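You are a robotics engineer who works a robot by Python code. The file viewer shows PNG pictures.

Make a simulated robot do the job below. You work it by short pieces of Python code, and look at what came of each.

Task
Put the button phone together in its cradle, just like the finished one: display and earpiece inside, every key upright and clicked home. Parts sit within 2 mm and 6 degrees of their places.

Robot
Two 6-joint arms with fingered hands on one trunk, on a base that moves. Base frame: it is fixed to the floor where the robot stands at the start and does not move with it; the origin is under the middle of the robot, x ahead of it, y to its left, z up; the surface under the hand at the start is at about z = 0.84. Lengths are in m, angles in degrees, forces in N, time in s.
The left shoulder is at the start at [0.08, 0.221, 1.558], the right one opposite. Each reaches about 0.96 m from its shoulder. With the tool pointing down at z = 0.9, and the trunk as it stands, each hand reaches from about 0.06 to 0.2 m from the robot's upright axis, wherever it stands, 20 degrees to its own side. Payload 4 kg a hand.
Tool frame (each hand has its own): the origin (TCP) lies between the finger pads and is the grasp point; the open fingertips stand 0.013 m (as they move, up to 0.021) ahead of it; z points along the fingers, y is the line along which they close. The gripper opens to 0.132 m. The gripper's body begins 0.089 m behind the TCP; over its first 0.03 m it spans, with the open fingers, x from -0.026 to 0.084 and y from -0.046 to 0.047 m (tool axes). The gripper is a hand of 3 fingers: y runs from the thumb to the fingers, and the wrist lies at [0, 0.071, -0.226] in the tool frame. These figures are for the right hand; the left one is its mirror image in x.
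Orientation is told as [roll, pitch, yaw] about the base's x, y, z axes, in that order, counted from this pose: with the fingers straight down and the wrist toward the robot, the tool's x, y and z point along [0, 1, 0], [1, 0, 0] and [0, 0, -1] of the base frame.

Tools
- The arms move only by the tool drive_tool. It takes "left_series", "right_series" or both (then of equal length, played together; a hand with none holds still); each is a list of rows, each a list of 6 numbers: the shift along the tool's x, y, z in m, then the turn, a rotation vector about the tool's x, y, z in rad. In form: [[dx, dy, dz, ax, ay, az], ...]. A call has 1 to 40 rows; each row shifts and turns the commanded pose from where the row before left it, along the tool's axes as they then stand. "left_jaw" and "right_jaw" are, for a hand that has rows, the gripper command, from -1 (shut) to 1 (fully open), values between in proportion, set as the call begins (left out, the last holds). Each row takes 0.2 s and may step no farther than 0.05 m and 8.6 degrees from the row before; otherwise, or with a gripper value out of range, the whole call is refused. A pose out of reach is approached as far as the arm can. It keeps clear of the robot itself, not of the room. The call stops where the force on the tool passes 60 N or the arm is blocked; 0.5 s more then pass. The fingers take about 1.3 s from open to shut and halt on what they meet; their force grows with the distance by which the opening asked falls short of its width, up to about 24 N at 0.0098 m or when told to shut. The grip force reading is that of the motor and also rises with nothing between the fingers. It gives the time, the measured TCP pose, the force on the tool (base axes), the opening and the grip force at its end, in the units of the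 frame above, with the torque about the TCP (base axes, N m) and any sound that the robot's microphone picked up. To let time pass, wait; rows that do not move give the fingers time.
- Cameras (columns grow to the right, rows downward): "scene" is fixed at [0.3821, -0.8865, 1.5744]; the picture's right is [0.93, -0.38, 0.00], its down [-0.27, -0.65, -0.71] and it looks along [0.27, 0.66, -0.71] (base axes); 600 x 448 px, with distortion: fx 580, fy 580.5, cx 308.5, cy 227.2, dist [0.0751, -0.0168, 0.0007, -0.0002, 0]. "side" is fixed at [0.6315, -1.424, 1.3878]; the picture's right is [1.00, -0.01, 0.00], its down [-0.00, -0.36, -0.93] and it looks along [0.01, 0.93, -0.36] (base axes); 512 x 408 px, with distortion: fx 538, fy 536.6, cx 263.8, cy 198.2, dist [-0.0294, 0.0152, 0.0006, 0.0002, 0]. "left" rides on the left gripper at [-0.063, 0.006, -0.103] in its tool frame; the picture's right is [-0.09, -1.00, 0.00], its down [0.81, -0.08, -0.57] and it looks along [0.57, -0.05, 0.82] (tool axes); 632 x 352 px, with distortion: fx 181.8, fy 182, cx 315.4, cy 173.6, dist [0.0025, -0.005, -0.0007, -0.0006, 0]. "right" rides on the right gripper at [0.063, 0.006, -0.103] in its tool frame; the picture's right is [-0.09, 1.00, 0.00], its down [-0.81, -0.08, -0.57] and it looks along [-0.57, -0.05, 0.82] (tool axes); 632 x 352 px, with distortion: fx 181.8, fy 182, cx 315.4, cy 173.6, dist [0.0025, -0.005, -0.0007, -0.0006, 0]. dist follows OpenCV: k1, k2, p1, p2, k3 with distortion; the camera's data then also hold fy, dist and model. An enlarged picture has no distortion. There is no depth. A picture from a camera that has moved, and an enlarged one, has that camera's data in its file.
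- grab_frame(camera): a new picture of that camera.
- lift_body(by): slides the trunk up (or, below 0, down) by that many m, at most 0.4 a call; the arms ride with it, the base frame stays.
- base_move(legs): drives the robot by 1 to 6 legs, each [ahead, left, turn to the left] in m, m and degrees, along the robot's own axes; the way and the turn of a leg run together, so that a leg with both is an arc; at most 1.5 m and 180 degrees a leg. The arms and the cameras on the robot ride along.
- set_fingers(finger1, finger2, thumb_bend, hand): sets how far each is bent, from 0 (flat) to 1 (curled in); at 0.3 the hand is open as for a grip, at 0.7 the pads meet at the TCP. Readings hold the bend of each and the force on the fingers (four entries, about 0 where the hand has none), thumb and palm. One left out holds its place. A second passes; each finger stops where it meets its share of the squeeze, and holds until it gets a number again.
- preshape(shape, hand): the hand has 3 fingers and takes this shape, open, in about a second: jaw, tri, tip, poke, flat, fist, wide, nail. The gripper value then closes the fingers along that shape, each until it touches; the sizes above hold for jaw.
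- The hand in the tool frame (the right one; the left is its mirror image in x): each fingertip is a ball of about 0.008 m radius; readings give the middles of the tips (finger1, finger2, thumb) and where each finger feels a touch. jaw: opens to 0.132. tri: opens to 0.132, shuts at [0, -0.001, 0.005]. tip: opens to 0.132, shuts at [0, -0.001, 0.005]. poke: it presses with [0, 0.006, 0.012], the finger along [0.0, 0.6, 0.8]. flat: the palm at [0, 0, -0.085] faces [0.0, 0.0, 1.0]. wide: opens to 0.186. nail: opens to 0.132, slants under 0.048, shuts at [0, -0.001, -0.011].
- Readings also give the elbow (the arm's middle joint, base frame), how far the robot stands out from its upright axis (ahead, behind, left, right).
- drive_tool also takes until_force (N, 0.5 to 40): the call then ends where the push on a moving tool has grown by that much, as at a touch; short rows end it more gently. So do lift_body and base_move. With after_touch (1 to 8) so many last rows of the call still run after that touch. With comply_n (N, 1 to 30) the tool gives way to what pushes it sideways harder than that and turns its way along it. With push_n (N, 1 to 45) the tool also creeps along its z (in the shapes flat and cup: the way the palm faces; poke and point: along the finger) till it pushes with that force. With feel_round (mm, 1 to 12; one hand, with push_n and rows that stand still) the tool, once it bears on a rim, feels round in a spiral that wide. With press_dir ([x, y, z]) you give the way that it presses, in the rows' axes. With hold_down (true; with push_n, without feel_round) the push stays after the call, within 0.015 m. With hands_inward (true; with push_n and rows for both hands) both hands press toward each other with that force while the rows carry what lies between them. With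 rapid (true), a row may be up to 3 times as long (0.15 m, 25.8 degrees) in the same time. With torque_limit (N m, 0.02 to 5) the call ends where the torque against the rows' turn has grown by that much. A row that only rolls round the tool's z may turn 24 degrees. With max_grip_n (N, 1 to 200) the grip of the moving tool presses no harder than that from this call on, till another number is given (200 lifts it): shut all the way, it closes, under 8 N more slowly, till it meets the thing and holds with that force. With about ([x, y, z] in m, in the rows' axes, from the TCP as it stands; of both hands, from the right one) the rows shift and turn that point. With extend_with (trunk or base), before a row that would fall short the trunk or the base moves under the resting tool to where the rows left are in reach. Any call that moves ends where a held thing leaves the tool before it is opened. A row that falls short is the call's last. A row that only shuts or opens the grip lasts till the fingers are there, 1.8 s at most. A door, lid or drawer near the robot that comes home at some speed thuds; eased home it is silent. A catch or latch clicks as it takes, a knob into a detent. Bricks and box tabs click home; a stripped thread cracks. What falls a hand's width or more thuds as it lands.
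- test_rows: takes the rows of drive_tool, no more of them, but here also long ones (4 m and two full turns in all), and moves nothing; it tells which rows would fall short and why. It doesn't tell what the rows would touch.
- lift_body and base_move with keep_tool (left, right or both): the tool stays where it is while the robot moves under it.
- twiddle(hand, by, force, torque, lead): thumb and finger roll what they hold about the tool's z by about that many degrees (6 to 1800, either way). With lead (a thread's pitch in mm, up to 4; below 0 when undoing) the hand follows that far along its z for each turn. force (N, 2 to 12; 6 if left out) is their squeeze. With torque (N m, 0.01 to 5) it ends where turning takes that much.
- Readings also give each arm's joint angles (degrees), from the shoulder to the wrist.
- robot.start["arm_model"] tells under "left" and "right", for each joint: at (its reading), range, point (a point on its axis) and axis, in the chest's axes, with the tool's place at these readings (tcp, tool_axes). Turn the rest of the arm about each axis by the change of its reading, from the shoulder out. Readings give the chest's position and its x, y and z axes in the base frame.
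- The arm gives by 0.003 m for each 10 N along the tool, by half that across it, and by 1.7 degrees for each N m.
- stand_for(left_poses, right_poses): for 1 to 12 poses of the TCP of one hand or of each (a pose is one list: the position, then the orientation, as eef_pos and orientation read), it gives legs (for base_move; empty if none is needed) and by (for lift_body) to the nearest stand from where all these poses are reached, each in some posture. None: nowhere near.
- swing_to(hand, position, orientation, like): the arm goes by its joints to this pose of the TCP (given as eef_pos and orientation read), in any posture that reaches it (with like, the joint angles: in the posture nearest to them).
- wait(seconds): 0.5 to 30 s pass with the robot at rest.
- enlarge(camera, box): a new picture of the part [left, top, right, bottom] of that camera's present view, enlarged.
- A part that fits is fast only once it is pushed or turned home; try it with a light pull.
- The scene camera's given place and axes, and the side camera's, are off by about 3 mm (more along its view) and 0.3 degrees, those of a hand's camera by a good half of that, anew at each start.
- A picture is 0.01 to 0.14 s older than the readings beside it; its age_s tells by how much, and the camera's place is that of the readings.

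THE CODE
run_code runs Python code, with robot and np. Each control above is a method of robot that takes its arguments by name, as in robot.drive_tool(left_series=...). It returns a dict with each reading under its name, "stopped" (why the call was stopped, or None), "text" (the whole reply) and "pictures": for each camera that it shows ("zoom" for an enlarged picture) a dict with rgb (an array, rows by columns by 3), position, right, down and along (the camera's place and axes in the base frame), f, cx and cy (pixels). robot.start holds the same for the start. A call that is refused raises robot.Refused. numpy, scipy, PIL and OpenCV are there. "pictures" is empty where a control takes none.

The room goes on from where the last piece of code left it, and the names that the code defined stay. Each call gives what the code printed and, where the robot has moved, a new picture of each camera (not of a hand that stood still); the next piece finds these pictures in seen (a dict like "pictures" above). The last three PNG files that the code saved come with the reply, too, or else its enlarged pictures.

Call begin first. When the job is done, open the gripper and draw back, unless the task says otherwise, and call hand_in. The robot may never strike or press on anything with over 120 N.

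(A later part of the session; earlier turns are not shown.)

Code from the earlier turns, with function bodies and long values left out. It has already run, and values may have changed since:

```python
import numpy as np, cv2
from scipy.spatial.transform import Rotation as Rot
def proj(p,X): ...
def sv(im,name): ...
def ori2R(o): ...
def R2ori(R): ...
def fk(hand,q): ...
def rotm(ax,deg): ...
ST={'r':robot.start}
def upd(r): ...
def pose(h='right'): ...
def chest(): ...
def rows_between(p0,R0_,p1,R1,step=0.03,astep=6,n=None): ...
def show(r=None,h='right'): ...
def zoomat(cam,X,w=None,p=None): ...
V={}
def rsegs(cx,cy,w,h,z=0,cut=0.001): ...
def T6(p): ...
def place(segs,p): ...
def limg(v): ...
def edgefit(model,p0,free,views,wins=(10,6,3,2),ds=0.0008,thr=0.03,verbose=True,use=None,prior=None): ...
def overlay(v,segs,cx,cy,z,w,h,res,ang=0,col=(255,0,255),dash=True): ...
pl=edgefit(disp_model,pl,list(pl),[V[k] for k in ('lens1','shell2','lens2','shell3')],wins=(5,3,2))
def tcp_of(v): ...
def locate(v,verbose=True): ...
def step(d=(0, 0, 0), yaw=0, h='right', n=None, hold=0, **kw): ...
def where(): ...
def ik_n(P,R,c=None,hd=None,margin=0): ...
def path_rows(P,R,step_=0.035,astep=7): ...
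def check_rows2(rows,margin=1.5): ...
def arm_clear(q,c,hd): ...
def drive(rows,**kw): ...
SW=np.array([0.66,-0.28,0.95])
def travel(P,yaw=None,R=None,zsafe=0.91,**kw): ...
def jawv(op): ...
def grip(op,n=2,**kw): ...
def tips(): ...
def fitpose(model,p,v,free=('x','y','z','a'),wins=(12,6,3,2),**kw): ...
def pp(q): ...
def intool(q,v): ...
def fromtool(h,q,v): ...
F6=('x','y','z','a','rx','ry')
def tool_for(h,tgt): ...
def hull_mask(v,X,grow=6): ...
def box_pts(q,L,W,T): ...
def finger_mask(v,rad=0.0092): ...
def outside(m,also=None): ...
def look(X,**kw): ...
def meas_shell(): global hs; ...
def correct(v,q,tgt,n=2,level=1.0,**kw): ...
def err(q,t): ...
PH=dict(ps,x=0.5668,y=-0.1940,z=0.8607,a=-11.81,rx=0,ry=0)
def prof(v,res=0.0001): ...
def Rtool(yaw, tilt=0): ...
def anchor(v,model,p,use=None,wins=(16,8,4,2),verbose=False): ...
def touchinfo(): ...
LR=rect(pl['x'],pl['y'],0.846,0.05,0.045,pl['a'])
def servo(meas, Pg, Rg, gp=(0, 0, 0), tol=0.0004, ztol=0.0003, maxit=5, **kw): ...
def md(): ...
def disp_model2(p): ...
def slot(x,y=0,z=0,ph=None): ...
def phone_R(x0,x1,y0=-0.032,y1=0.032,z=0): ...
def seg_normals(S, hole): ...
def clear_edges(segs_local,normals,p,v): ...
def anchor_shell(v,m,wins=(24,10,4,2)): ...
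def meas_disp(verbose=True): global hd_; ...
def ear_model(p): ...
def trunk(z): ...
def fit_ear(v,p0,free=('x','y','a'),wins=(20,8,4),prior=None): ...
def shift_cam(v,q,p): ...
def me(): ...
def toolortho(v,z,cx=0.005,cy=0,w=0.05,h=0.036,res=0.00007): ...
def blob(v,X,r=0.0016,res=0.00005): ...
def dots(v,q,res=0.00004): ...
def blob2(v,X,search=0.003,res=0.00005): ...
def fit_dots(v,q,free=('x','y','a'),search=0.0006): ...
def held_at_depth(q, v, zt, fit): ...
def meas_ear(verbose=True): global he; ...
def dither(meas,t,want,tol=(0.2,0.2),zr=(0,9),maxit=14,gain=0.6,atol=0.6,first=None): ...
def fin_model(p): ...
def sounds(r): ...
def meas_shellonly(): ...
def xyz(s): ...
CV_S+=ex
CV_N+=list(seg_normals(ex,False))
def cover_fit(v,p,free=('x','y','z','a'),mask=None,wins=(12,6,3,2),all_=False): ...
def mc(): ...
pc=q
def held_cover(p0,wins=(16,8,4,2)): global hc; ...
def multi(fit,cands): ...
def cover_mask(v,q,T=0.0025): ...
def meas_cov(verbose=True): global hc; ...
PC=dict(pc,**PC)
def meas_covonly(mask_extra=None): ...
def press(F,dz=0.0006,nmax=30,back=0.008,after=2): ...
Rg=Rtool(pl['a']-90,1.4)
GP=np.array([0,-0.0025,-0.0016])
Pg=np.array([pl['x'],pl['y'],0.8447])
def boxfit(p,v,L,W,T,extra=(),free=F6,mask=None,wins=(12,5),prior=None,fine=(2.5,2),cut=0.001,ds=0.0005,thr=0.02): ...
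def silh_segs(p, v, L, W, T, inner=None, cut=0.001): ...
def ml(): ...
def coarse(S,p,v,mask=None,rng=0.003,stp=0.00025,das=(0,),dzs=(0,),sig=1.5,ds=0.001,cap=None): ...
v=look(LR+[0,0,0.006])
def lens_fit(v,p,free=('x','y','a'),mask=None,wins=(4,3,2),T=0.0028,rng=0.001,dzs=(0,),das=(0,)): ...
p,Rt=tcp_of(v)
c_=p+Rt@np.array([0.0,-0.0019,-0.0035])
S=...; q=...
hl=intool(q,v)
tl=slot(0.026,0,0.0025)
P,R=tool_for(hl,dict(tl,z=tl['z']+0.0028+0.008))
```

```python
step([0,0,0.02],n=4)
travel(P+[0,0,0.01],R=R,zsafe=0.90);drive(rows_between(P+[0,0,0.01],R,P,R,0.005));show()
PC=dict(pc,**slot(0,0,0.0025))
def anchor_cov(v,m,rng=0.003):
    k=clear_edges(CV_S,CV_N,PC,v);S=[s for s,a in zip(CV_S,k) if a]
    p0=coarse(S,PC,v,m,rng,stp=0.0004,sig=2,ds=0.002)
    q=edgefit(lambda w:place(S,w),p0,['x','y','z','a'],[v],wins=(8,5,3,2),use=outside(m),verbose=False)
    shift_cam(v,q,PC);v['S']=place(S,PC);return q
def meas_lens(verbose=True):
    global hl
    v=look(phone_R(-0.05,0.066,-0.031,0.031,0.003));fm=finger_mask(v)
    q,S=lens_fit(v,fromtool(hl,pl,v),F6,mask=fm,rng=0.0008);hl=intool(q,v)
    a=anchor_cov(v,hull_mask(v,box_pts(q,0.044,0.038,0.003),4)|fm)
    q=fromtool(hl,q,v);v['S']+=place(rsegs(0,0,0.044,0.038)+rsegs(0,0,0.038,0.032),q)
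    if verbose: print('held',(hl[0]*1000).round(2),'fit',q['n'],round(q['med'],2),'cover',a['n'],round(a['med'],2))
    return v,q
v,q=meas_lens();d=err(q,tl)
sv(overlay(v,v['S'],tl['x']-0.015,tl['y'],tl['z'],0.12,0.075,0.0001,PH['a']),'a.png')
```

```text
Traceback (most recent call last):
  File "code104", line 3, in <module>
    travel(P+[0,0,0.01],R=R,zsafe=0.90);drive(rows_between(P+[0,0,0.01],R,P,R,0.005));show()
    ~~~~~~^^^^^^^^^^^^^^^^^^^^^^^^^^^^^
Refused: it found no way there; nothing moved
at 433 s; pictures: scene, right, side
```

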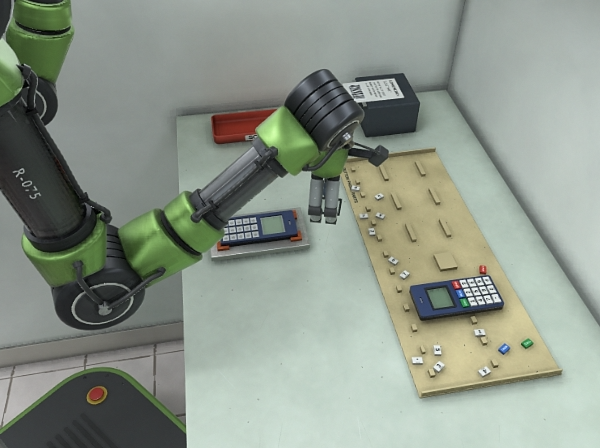

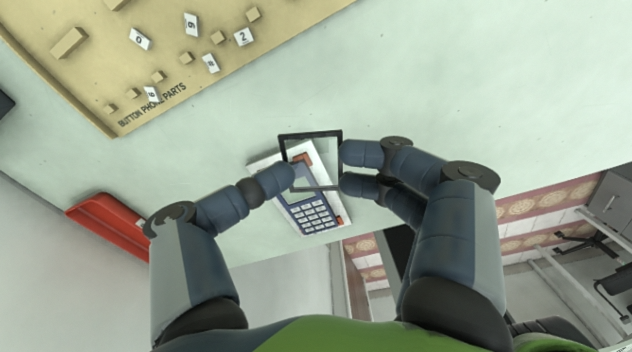

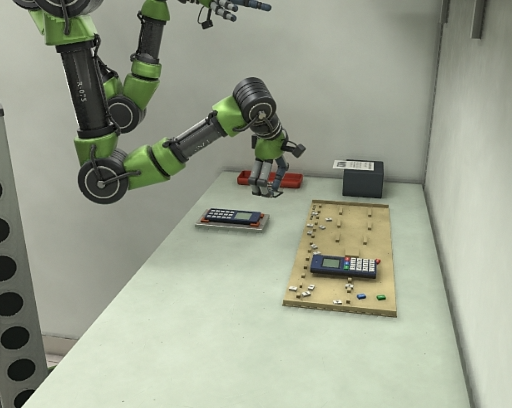

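```python
def flip_rows(q1):
    q0=ik_n(*pose())[0];n=int(np.ceil(np.abs(q1-q0).max()/7.0));rows=[];pr,Rr,_=fk('right',q0);zs=[]
    c,hd=chest();Rc=rotm([0,0,1],hd)
    for t in np.linspace(0,1,n+1)[1:]:
        q=q0+(q1-q0)*t;p,R,_=fk('right',q);R=Rot.from_matrix(R).as_matrix();Rr=Rot.from_matrix(Rr).as_matrix()
        rows.append([float(a) for a in np.r_[Rr.T@(p-pr),Rot.from_matrix(Rr.T@R).as_rotvec()]]);pr,Rr=p,R
        zs.append(min((Rc@(p+R@np.array(k))+c)[2] for k in ([0,0.05,0.013],[0,-0.05,0.013],[0.09,0,-0.1])))
    return rows,min(zs)
def station(sign,want=140):
    best=None
    for y in range(-180,180,5):
        t=ik_n(SW,ori2R([0,0,y]),margin=4)
        if t is not None and np.sign(t[0][6])==sign and (best is None or abs(abs(t[0][6])-want)<best[0]): best=(abs(abs(t[0][6])-want),y,t[0])
    return best
def travel(P,yaw=None,R=None,zsafe=0.91,**kw):
    P=np.array(P,float);R=ori2R([0,0,yaw]) if R is None else R
    p0,R0_=pose()
    if p0[2]<zsafe-0.003 and (np.linalg.norm(p0[:2]-P[:2])>0.012 or Rot.from_matrix(R@R0_.T).magnitude()>0.15):
        drive(rows_between(p0,R0_,np.r_[p0[:2],zsafe],R0_,0.01),**kw)
    Ph=np.r_[P[:2],max(P[2],min(zsafe,pose()[0][2]))]
    rows=path_rows(Ph,R)
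    if rows is None:
        s=ik_n(Ph,R,margin=1.5)
        if s is None: raise RuntimeError('goal out of reach')
        s0=np.sign(ST['r']['right_joint angles'][6]);s1=np.sign(s[0][6])
        a=station(s0);rows=path_rows(SW,ori2R([0,0,a[1]]))
        if rows is None: raise RuntimeError('no way to the station')
        drive(rows,**kw)
        if s1!=s0:
            rows,zmin=flip_rows(station(s1)[2])
            if zmin<0.90 or not check_rows2(rows): raise RuntimeError('flip not clear %.3f'%zmin)
            drive(rows,**kw)
        rows=path_rows(Ph,R)
        if rows is None: raise RuntimeError('no way from the station')
    drive(rows,**kw)
    if Ph[2]-P[2]>1e-4: drive(rows_between(Ph,R,P,R,0.012),**kw)
rows,zmin=flip_rows(station(-1)[2]);print(len(rows),zmin,check_rows2(rows),np.abs(np.array(rows)).max(0))
tr_=robot.test_rows(right_series=rows[:40]);print(tr_['text'][:600])
```

```text
40 0.9335509188300894 True [0.01293631 0.00353151 0.00191503 0.02388694 0.09026343 0.11020363]
every row is in reach
right fingertips at the last pose, as now bent (base frame): [[0.634, -0.28, 0.961], [0.646, -0.259, 0.961], [0.678, -0.291, 0.963]]
at 433 s; pictures: scene, side
```

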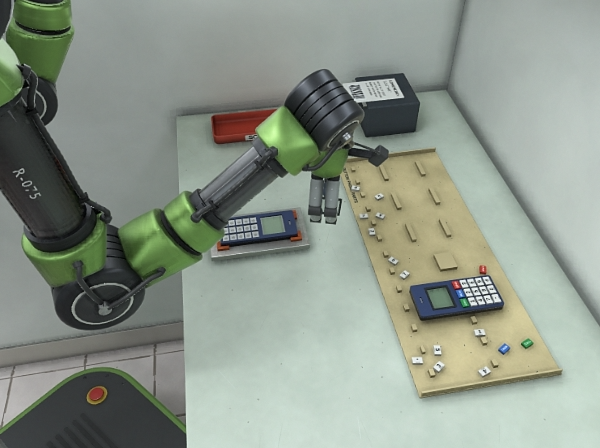

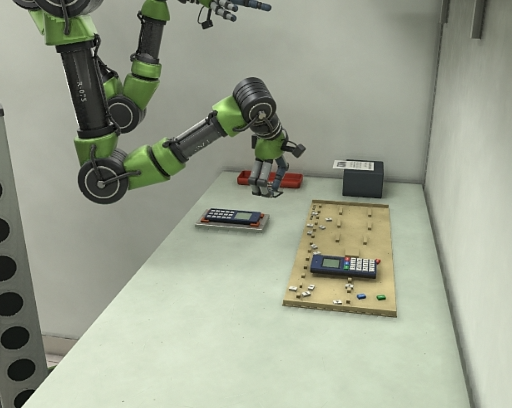

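```python
drive(rows);show()
travel(P+[0,0,0.01],R=R,zsafe=0.90);drive(rows_between(P+[0,0,0.01],R,P,R,0.005));show()
PC=dict(pc,**slot(0,0,0.0025))
def anchor_cov(v,m,rng=0.003):
    k=clear_edges(CV_S,CV_N,PC,v);S=[s for s,a in zip(CV_S,k) if a]
    p0=coarse(S,PC,v,m,rng,stp=0.0004,sig=2,ds=0.002)
    q=edgefit(lambda w:place(S,w),p0,['x','y','z','a'],[v],wins=(8,5,3,2),use=outside(m),verbose=False)
    shift_cam(v,q,PC);v['S']=place(S,PC);return q
def meas_lens(verbose=True):
    global hl
    v=look(phone_R(-0.05,0.066,-0.031,0.031,0.003));fm=finger_mask(v)
    q,S=lens_fit(v,fromtool(hl,pl,v),F6,mask=fm,rng=0.0008);hl=intool(q,v)
    a=anchor_cov(v,hull_mask(v,box_pts(q,0.044,0.038,0.003),4)|fm)
    q=fromtool(hl,q,v);v['S']+=place(rsegs(0,0,0.044,0.038)+rsegs(0,0,0.038,0.032),q)
    if verbose: print('held',(hl[0]*1000).round(2),'fit',q['n'],round(q['med'],2),'cover',a['n'],round(a['med'],2),pp(a))
    return v,q
v,q=meas_lens();d=err(q,tl)
sv(overlay(v,v['S'],tl['x']-0.015,tl['y'],tl['z'],0.12,0.075,0.0001,PH['a']),'a.png')
```

```text
t 442.5 stop None pos [0.6584, -0.2808, 0.9515] ori [0.1, 0.3, 149.7] F [0.6, 0.0, -0.7] open 0.0266 grip 4.8 ff [2.1, 2.2, 0.0, 0.0, 4.4, 0.0]
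   >> right_touch: [[0.0126, 0.0178, -0.0034], [-0.0117, 0.0176, -0.0038], [-0.0006, -0.02, -0.0019]]
t 445.8 stop None pos [0.5906, -0.1985, 0.8691] ori [0.1, 1.0, 168.7] F [0.2, -0.3, -0.6] open 0.0265 grip 4.8 ff [2.1, 2.0, 0.1, 0.0, 4.1, 0.0]
   >> right_touch: [[0.0136, 0.017, -0.0031], [-0.0116, 0.0175, -0.0025], [-0.0002, -0.0211, -0.0019]]
held [ 0.08 -1.91 -3.14] fit 381 0.22 cover 262 0.09 x=567.00 y=-193.92 z=862.77 a=-11.74 rx=0.00 ry=0.00 n=262.00 med=0.09
   err along -0.09 across -0.46 above 9.59  turn 0.38 tilt -0.79 -0.80
at 446 s; pictures: scene, right, side, a.png
```

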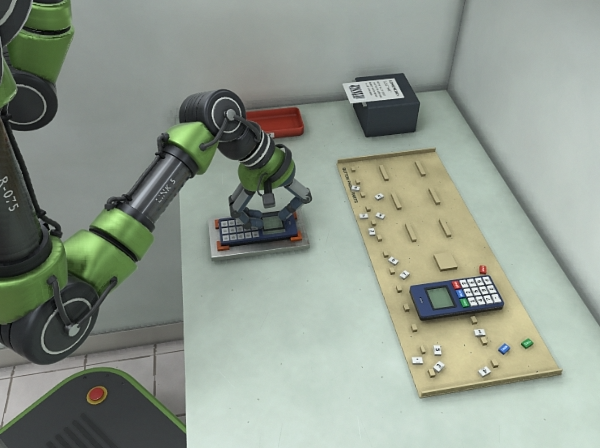

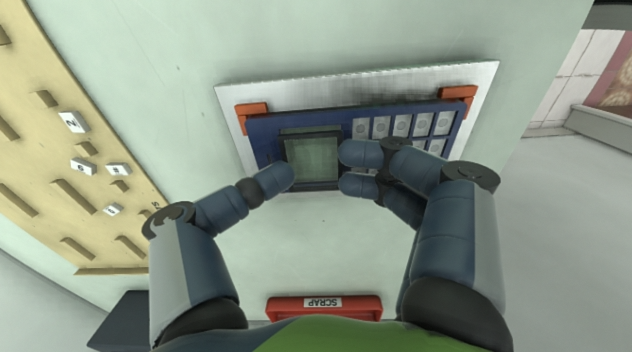

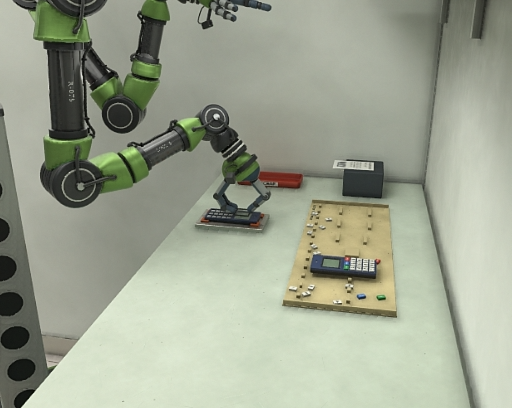

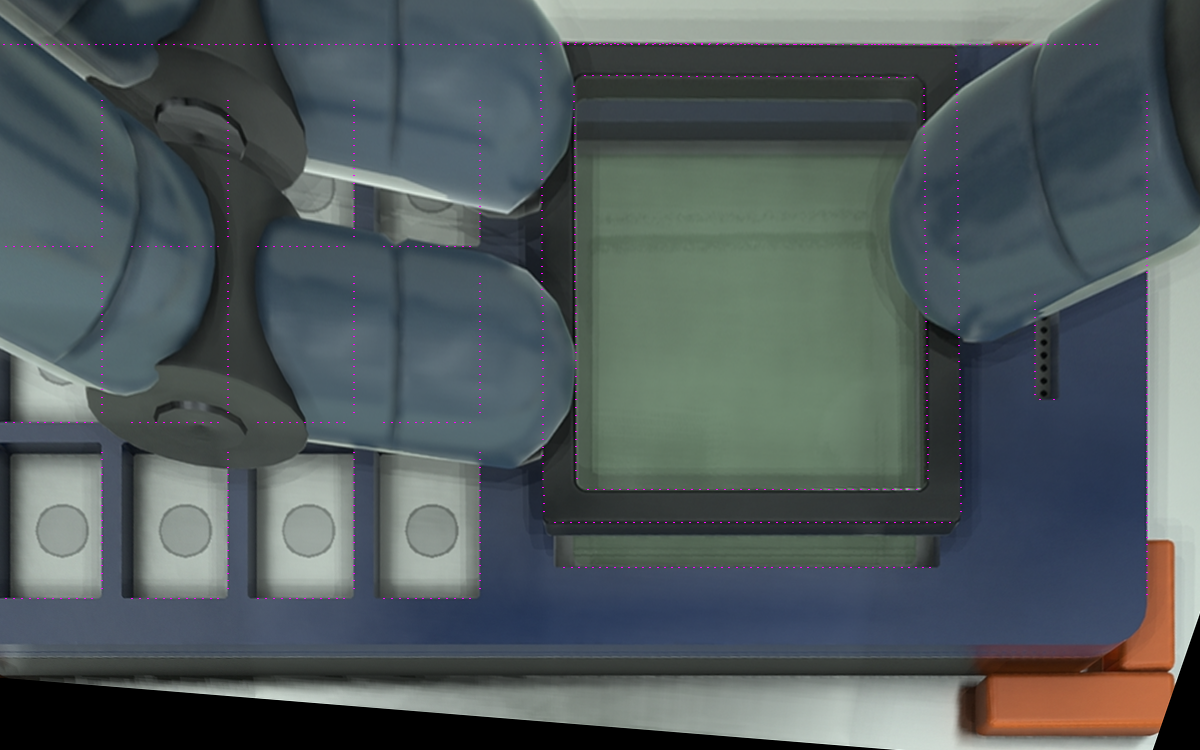

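```python
correct(v,q,dict(tl,z=tl['z']+0.0037),level=0.8,n=3)
v,q,ok=dither(meas_lens,tl,(0,0,3.3),tol=(0.22,0.22),zr=(1.5,4.0),atol=0.25,maxit=10);print(touchinfo())
sv(overlay(v,v['S'],tl['x']-0.005,tl['y'],tl['z'],0.08,0.07,0.00008,PH['a']),'a.png');sv(zoomat('side',xyz(tl)),'c.png')
```

```text
err along 0.04 across -0.25 above 3.73  turn -0.10 tilt -0.30 -0.58
   err along 0.05 across -0.24 above 3.50  turn -0.12 tilt -0.27 -0.48
   err along 0.03 across -0.23 above 3.56  turn -0.16 tilt -0.19 -0.48
   err along -0.22 across -0.29 above 2.92  turn -0.13 tilt -0.20 -0.71
   err along -0.59 across 0.69 above 3.02  turn -0.12 tilt -0.21 -0.47
   err along 0.01 across 0.61 above 3.37  turn -0.14 tilt -0.16 -0.34
   err along 0.20 across -0.44 above 3.05  turn 0.35 tilt -0.30 -0.44
   err along -0.29 across -0.20 above 3.09  turn 0.07 tilt -0.33 -0.38
   err along -0.19 across -0.24 above 3.34  turn -0.11 tilt -0.35 -0.46
   err along 0.15 across -0.32 above 3.40  turn -0.08 tilt -0.38 -0.35
   err along -0.04 across 0.27 above 3.53  turn -0.10 tilt 0.53 0.21
([[0.0117, 0.0177, -0.0029], [-0.011, 0.0167, -0.0027], [-0.0001, -0.0206, -0.0017]], [1.7, 2.5, 0.1, 0.1, 4.2, 0.0], None)
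at 452 s; pictures: scene, right, side, a.png, c.png
```

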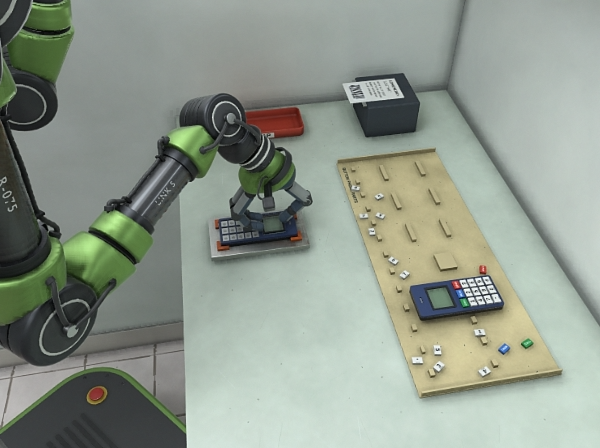

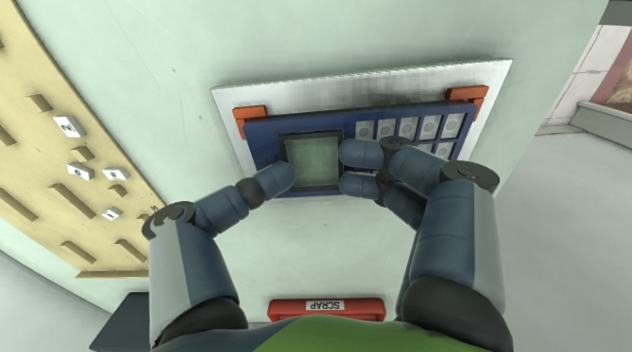

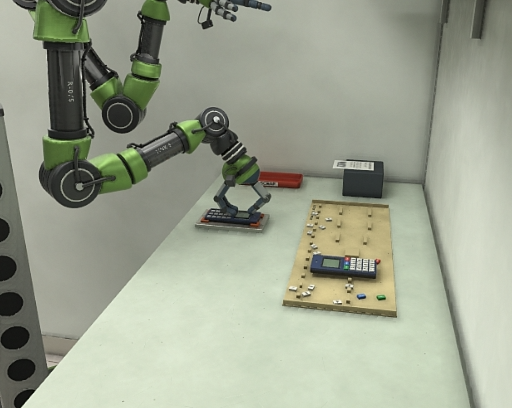

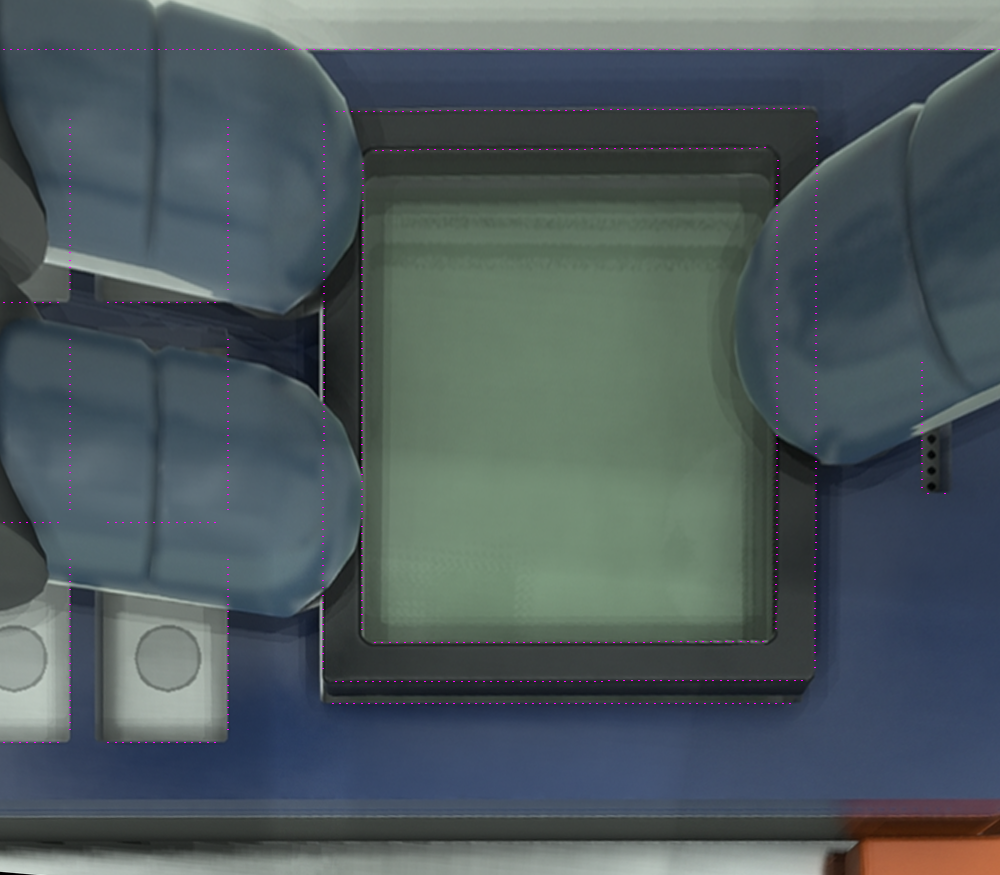

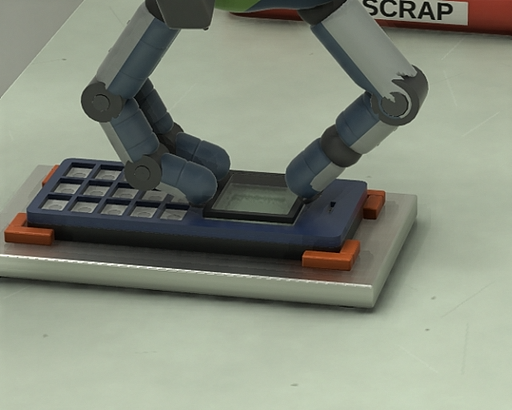

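```python
import inspect
v,q=meas_lens();d=err(q,tl)
sv(overlay(v,v['S'],tl['x'],tl['y'],tl['z'],0.07,0.07,0.0001,ang=PH['a']),'a.png')
show(ST['r'])
```

```text
held [ 0.08 -1.62 -2.98] fit 401 0.31 cover 276 0.14 x=566.89 y=-193.65 z=863.10 a=-11.84 rx=0.00 ry=0.00 n=276.00 med=0.14
   err along -0.04 across 0.28 above 3.53  turn -0.11 tilt 0.56 0.21
t 452.3 stop None pos [0.5914, -0.1981, 0.8636] ori [-0.1, 1.4, 168.2] F [-0.4, 1.0, -0.7] open 0.0262 grip 4.7 ff [1.7, 2.5, 0.1, 0.1, 4.2, 0.0]
   >> right_touch: [[0.0117, 0.0177, -0.0029], [-0.011, 0.0167, -0.0027], [-0.0001, -0.0206, -0.0017]]
at 452 s; pictures: a.png
```

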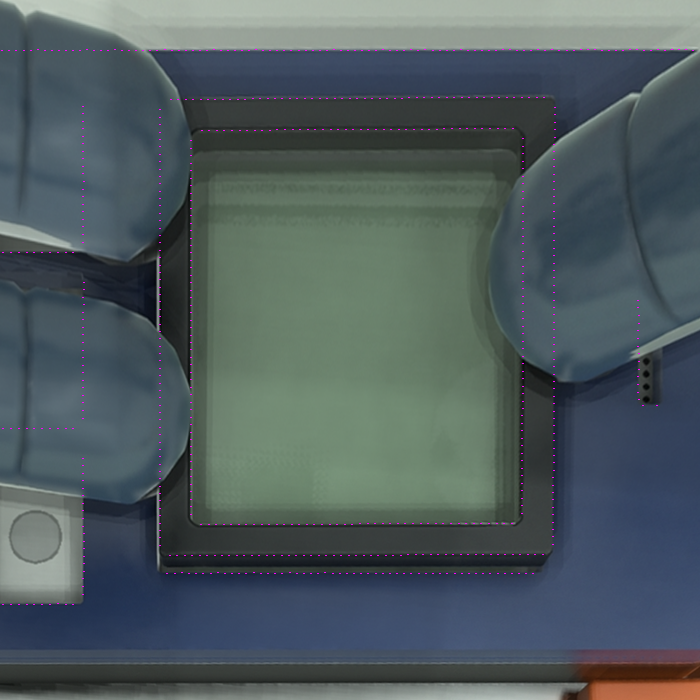

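```python
r=correct(v,q,dict(tl,z=tl['z']+0.0018),level=0)
v,q=meas_lens();d=err(q,tl)
sv(overlay(v,v['S'],tl['x'],tl['y'],tl['z'],0.07,0.07,0.0001,ang=PH['a']),'a.png')
show(r)
```

```text
held [-0.21 -1.54 -2.94] fit 346 0.15 cover 250 0.07 x=566.68 y=-194.05 z=862.73 a=-11.83 rx=0.00 ry=0.00 n=250.00 med=0.07
   err along -0.29 across 0.20 above 1.42  turn -0.27 tilt 0.79 -0.53
t 453.3 stop None pos [0.5911, -0.1988, 0.8615] ori [-0.1, 1.4, 168.2] F [0.2, 0.5, 0.2] open 0.0263 grip 4.6 ff [2.2, 2.6, 0.0, 0.0, 4.3, 0.0]
   >> right_touch: [[0.012, 0.018, -0.0031], [-0.0112, 0.017, -0.0031], [-0.0004, -0.0195, -0.0017]]
at 453 s; pictures: scene, side, a.png
```

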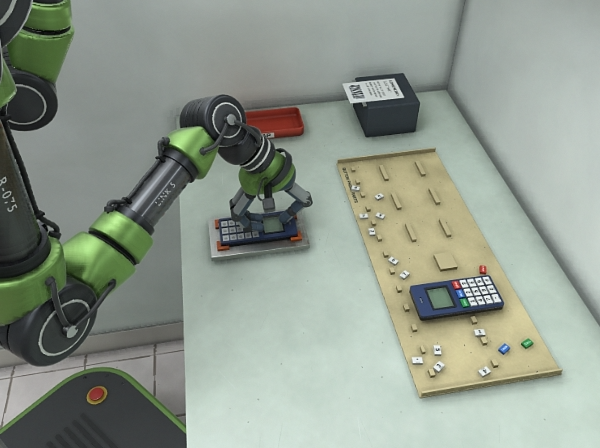

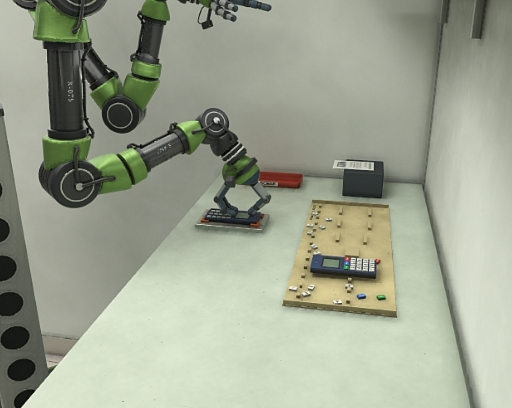

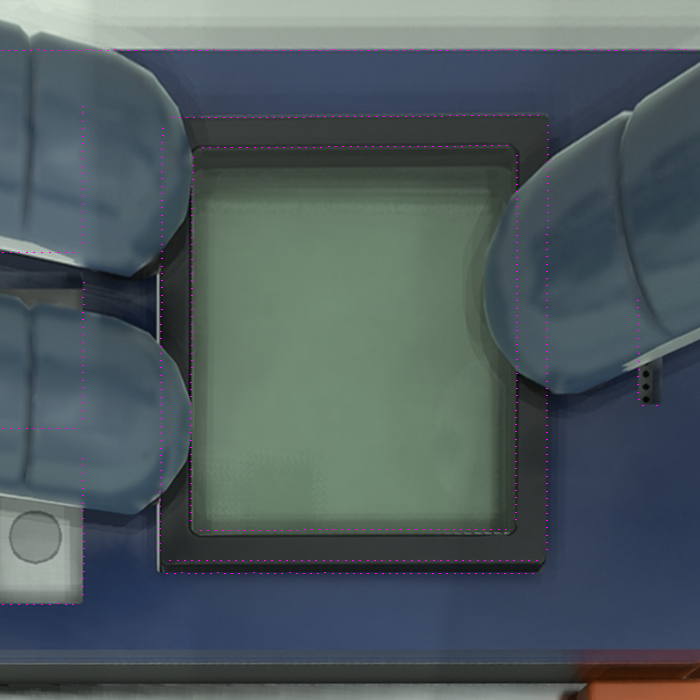

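```python
r=grip(0.034);print(sounds(r));show(r)
r=step([0,0,0.012],n=3);print(sounds(r))
v=look(phone_R(-0.05,0.066,-0.031,0.031,0.003));fm=finger_mask(v)
a=anchor_cov(v,hull_mask(v,box_pts(dict(tl,z=tl['z']+0.001),0.044,0.038,0.003),4)|fm)
q,S=lens_fit(v,dict(tl,z=tl['z']+0.0005),F6,mask=fm,rng=0.0008);err(q,tl)
sv(overlay(v,v['S']+place(rsegs(0,0,0.044,0.038)+rsegs(0,0,0.038,0.032),q),tl['x'],tl['y'],tl['z'],0.07,0.07,0.0001,ang=PH['a']),'a.png')
```

```text
[]
t 454.4 stop None pos [0.5911, -0.1989, 0.8616] ori [-0.1, 1.4, 168.2] F [0.0, -0.4, 1.0] open 0.0341 grip 0.0 ff [0.3, 0.0, 0.0, 0.1, 0.0, 0.0]
   >> left_mean force: [-0.07, -0.14, -0.24]
   >> right_mean force: [0.2, 0.04, 0.39]
   >> right_touch: [[0.0131, 0.0208, -0.0023], -, -]
[]
   err along 0.05 across -0.15 above 0.24  turn 0.29 tilt -0.17 0.68
at 456 s; pictures: scene, right, side, a.png
```

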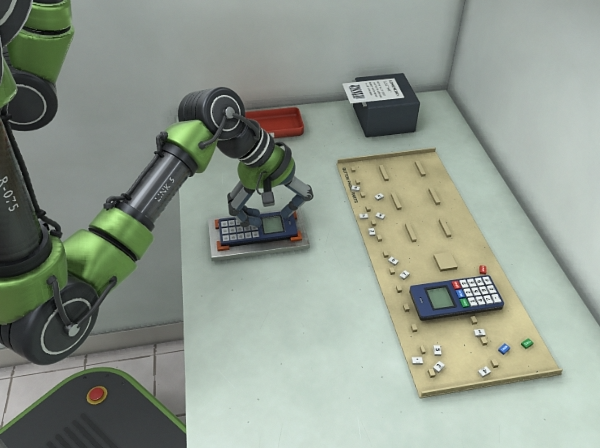

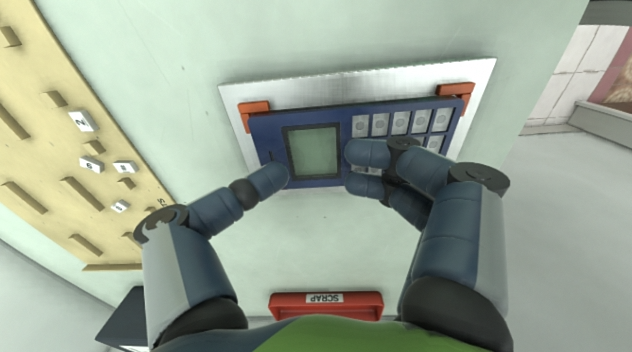

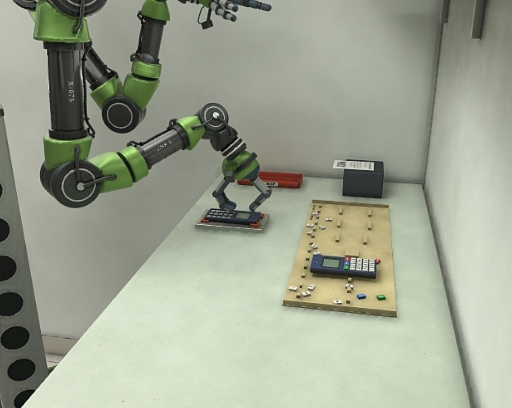

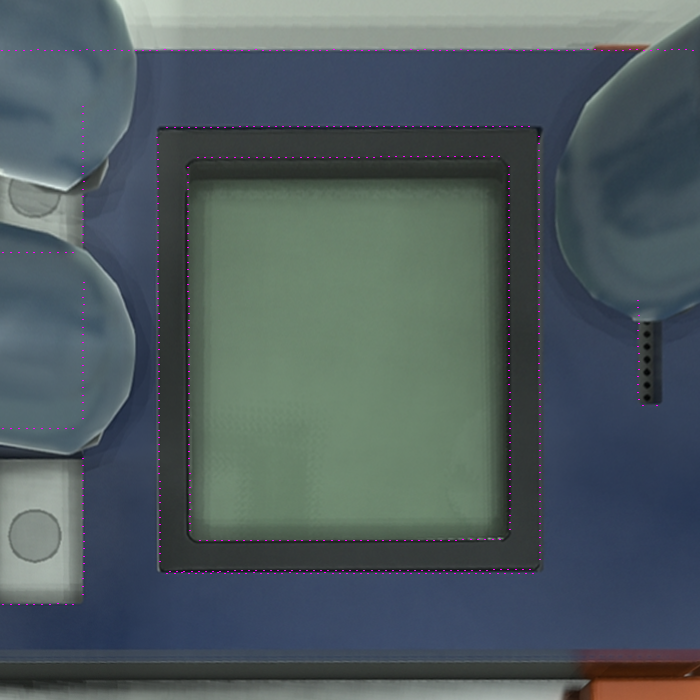

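```python
step([0,0,0.025],n=3)
r=upd(robot.preshape(shape='jaw',hand='right'));grip(0.042)
NT=np.array([0,-0.0325,0.0142])
Rg=Rtool(168.2,-12)
def meas_cov_l():
    v=look(phone_R(-0.05,0.066,-0.031,0.031,0.003));fm=finger_mask(v)
    a=anchor_cov(v,fm);return v
X=xyz(slot(0.026,0,0.0025+0.008))
p,Rt=pose();drive(rows_between(p,Rt,X+[0,0,0.01]-Rg@NT,Rg,0.01,4))
v=servo(meas_cov_l,X+[0,0,-0.004],Rg,gp=NT,tol=0.0007,ztol=0.0007,maxit=3)
print(tips())
sv(overlay(v,v['S'],tl['x'],tl['y'],tl['z'],0.09,0.07,0.0001,ang=PH['a']),'a.png')
```

```text
servo 0 [  0.4    0.46 -13.64] [ 0.01  0.45 -0.13]
   servo 1 [ 0.6  -0.43 -0.19] [-0.26 -0.24 -0.22]
   servo 2 [-0.23  0.56  0.27] [ 0.34 -0.05  0.21]
[[ 0.0114  0.0293  0.0048]
 [-0.0122  0.029   0.0048]
 [-0.0002 -0.0301  0.0041]]
at 463 s; pictures: scene, right, side, a.png
```

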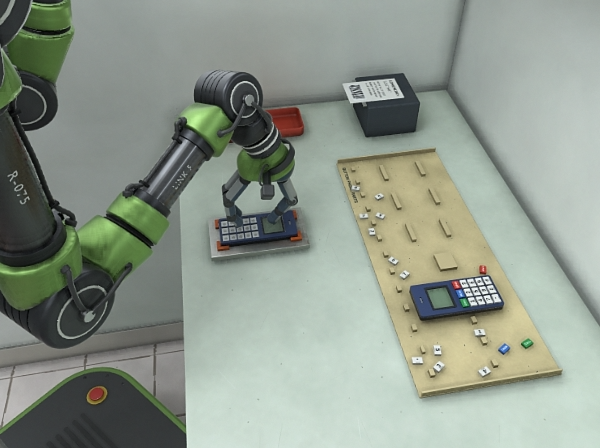

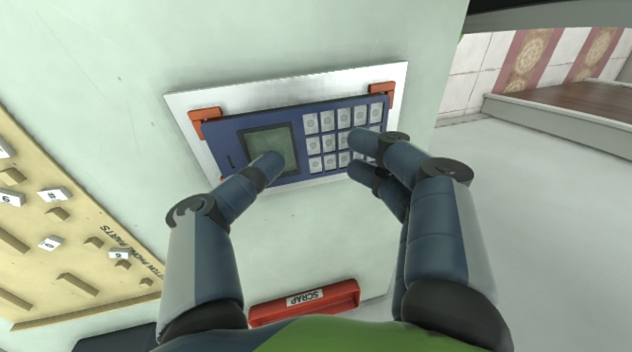

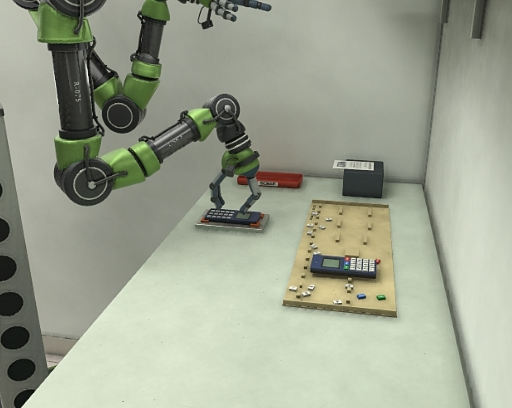

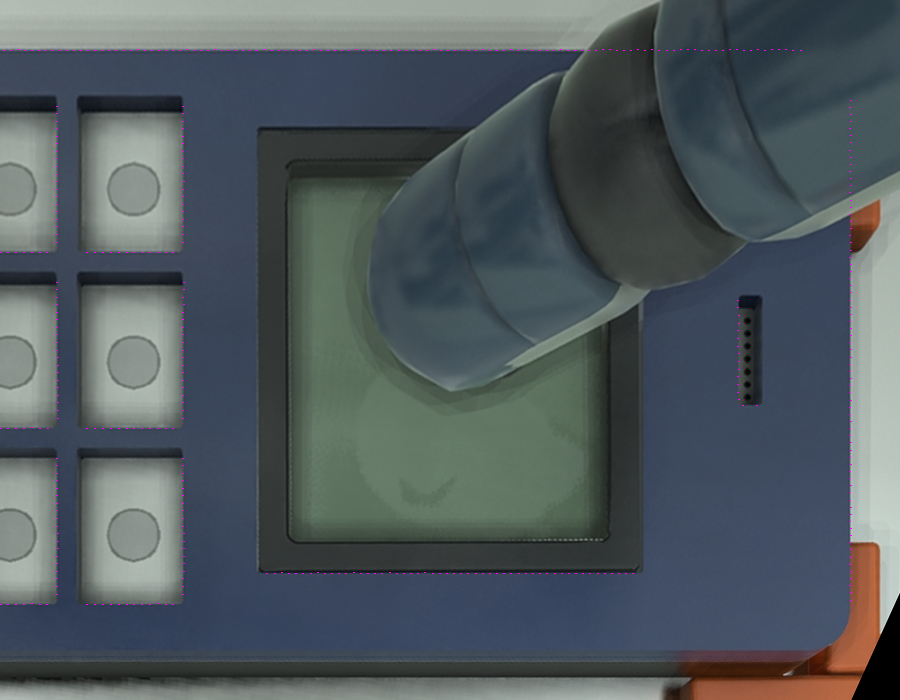

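```python
h=press(9,dz=0.0006,nmax=22,back=0.012,after=2);print(h)
v=meas_cov_l()
sv(overlay(v,v['S'],tl['x'],tl['y'],tl['z'],0.09,0.07,0.0001,ang=PH['a']),'a.png')
```

```text
[(887.3, -0.1, ''), (886.3, -0.2, ''), (886.2, -0.0, ''), (885.2, 0.0, ''), (885.1, -0.2, ''), (884.6, 0.1, ''), (885.0, 2.6, ['heard: snap']), (884.9, 3.5, ''), (885.4, 4.8, '')] [None, None, [-0.0012, -0.0317, 0.0141]]
['heard: snap']
at 470 s; pictures: scene, right, side, a.png
```

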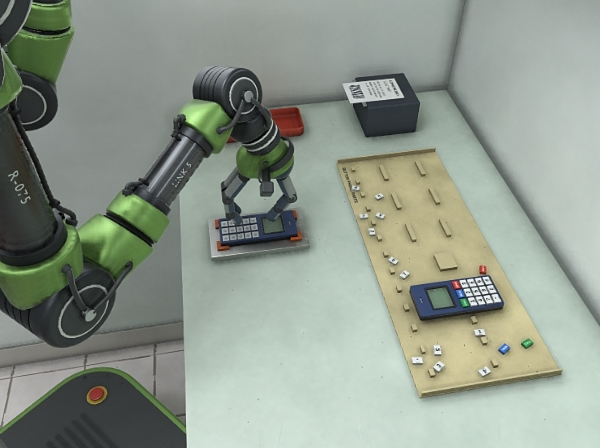

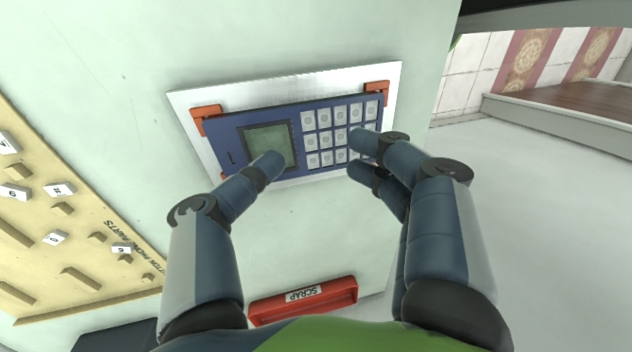

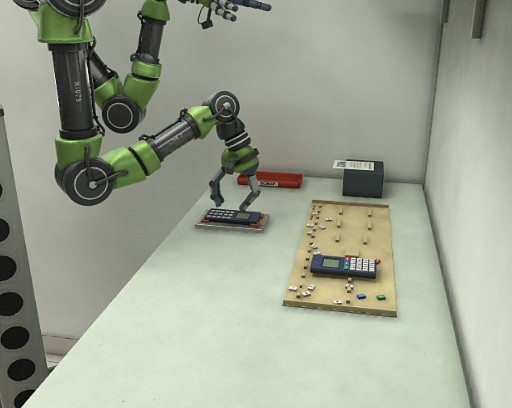

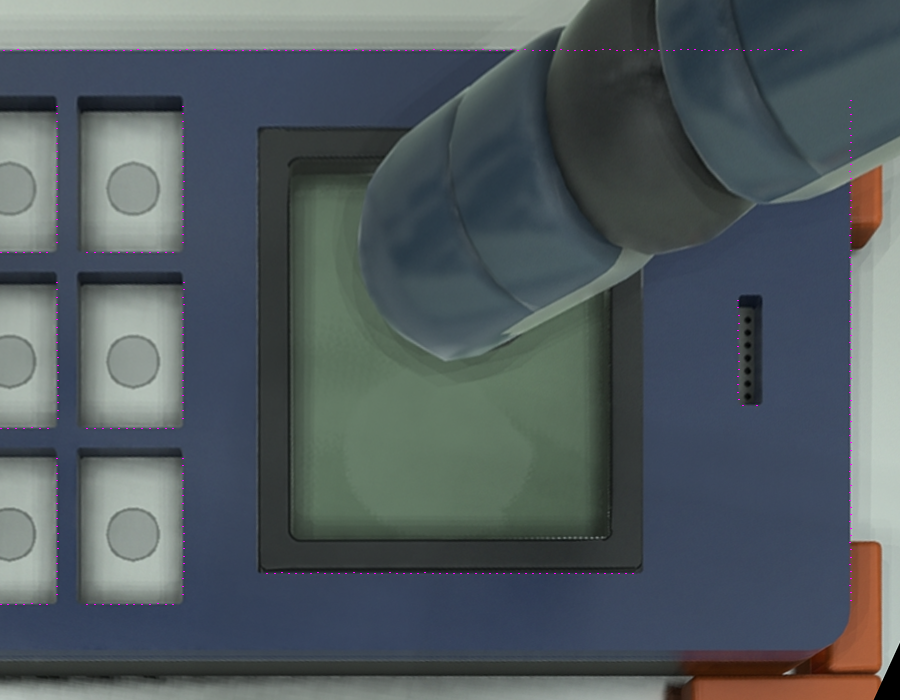

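```python
step([0,0,0.04],n=3)
print(list(V.keys()))
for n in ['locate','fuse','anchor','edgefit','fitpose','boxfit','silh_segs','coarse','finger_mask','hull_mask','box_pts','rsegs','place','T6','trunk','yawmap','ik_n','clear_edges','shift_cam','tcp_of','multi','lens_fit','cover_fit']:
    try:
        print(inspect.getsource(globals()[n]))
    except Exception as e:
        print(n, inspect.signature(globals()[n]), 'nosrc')
```

```text
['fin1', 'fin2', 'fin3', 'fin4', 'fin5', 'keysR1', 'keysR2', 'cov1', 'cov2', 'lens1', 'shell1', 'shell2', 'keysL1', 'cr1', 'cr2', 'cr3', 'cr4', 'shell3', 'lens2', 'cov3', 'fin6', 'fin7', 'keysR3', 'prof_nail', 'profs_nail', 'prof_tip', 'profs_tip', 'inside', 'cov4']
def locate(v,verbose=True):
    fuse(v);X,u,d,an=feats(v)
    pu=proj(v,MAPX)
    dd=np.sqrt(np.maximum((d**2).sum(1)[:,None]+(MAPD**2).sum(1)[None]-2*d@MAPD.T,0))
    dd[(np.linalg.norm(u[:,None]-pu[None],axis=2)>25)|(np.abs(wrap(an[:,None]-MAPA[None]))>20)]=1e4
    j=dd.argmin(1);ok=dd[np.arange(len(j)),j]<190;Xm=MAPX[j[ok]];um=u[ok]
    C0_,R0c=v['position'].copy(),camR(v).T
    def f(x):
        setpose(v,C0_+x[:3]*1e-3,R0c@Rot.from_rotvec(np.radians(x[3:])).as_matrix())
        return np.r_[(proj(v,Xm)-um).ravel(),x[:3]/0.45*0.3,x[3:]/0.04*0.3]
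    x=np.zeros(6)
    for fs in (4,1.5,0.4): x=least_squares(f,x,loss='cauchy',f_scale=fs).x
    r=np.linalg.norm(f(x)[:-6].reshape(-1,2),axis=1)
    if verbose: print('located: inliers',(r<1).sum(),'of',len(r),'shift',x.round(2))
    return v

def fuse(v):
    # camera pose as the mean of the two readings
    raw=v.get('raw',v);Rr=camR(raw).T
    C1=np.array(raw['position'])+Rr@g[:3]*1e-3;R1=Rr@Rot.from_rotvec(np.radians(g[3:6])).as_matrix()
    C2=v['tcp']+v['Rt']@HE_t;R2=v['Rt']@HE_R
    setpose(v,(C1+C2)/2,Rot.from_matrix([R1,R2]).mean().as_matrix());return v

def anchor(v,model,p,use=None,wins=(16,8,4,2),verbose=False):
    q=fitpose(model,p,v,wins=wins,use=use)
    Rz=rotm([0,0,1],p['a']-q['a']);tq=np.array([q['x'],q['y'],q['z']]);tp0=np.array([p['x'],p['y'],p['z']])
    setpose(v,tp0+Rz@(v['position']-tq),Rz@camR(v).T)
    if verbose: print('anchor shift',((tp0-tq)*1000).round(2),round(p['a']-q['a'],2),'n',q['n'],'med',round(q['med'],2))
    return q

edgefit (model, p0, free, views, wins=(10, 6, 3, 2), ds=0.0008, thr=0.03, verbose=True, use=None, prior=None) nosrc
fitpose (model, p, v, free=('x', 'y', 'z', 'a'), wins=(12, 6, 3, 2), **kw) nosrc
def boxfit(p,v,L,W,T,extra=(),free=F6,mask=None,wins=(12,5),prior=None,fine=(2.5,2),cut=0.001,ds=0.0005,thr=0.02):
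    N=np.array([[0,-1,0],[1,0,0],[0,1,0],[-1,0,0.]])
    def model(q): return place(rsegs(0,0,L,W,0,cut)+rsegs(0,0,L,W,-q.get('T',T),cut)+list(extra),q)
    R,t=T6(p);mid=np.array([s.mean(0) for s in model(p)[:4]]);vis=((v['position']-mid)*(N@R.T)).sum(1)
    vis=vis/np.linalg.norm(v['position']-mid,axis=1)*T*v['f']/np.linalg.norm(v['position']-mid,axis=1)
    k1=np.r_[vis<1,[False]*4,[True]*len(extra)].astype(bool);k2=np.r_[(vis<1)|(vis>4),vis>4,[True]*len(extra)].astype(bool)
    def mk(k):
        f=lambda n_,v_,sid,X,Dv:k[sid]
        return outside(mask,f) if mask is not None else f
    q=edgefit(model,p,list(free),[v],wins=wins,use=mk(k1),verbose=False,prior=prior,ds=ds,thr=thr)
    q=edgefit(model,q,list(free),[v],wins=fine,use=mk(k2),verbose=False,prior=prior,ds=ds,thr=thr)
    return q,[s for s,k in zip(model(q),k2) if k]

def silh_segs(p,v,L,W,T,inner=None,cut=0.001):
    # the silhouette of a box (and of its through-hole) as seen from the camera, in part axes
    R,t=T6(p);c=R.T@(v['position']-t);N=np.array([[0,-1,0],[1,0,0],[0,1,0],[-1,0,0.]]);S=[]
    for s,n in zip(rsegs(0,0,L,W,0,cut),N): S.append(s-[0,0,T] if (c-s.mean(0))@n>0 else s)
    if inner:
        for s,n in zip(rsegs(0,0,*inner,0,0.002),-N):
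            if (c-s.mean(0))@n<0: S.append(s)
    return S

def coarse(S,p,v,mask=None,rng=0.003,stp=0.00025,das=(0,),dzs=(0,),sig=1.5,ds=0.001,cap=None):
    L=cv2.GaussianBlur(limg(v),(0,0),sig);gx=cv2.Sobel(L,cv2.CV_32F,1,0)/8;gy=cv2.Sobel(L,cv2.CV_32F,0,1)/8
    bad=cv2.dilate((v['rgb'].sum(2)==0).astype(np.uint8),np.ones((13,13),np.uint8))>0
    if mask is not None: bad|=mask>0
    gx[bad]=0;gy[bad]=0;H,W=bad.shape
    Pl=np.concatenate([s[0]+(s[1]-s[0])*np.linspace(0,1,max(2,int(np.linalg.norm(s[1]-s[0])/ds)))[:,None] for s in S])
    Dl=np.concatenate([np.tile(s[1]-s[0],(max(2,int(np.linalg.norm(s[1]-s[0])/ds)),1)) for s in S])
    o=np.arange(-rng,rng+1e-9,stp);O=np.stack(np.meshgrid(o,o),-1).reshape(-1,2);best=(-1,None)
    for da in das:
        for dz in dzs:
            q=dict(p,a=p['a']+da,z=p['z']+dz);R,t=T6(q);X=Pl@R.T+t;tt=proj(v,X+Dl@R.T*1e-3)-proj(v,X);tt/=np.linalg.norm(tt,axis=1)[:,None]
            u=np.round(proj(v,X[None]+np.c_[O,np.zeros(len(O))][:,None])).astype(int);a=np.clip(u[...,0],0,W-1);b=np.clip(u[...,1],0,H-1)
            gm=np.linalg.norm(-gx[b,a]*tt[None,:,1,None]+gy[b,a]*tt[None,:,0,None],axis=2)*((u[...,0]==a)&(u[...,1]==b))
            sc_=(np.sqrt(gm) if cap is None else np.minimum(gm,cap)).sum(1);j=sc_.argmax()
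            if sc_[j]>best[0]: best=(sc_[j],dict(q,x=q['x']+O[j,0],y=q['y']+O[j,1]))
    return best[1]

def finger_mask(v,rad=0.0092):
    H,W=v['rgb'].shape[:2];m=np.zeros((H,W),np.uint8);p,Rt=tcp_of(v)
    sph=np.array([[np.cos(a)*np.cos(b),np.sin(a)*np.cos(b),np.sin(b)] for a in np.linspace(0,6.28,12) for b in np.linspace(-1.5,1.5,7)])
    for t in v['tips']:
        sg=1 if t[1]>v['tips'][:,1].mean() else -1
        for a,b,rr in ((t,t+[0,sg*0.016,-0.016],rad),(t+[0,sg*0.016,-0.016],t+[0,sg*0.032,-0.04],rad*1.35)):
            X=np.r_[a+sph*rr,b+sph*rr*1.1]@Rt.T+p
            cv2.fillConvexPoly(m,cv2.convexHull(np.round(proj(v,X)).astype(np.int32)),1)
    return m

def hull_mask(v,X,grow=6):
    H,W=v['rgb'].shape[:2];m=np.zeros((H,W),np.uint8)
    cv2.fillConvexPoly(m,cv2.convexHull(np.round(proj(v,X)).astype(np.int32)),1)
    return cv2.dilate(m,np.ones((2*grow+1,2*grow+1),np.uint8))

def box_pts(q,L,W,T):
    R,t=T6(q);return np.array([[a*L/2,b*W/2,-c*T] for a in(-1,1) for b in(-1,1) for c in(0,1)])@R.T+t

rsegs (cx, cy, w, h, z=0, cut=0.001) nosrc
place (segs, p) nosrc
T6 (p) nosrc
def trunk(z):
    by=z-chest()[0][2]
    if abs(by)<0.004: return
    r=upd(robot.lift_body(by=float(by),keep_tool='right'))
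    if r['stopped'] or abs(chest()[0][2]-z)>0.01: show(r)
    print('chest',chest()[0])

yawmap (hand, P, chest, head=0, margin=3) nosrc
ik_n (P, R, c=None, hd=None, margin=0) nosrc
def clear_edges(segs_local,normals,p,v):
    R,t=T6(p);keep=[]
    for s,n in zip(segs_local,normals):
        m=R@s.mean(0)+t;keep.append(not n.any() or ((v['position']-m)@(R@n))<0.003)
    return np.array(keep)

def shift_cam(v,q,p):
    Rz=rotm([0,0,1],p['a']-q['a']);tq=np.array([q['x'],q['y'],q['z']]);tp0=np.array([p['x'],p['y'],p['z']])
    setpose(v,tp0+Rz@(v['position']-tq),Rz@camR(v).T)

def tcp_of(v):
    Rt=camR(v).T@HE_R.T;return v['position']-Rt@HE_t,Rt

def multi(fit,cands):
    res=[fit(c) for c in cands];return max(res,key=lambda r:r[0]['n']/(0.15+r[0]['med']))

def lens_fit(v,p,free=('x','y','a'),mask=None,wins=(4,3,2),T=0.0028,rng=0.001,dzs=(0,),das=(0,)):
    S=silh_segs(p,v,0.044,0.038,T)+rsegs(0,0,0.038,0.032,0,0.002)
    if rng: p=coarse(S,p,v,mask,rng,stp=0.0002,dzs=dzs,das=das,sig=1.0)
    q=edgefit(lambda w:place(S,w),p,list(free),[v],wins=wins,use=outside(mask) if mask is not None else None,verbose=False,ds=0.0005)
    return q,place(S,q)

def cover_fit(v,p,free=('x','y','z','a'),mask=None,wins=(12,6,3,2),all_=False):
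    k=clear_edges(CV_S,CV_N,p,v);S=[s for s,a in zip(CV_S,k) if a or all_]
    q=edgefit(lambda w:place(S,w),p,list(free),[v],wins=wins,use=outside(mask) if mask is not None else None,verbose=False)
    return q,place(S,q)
at 471 s; pictures: scene, right, side
```

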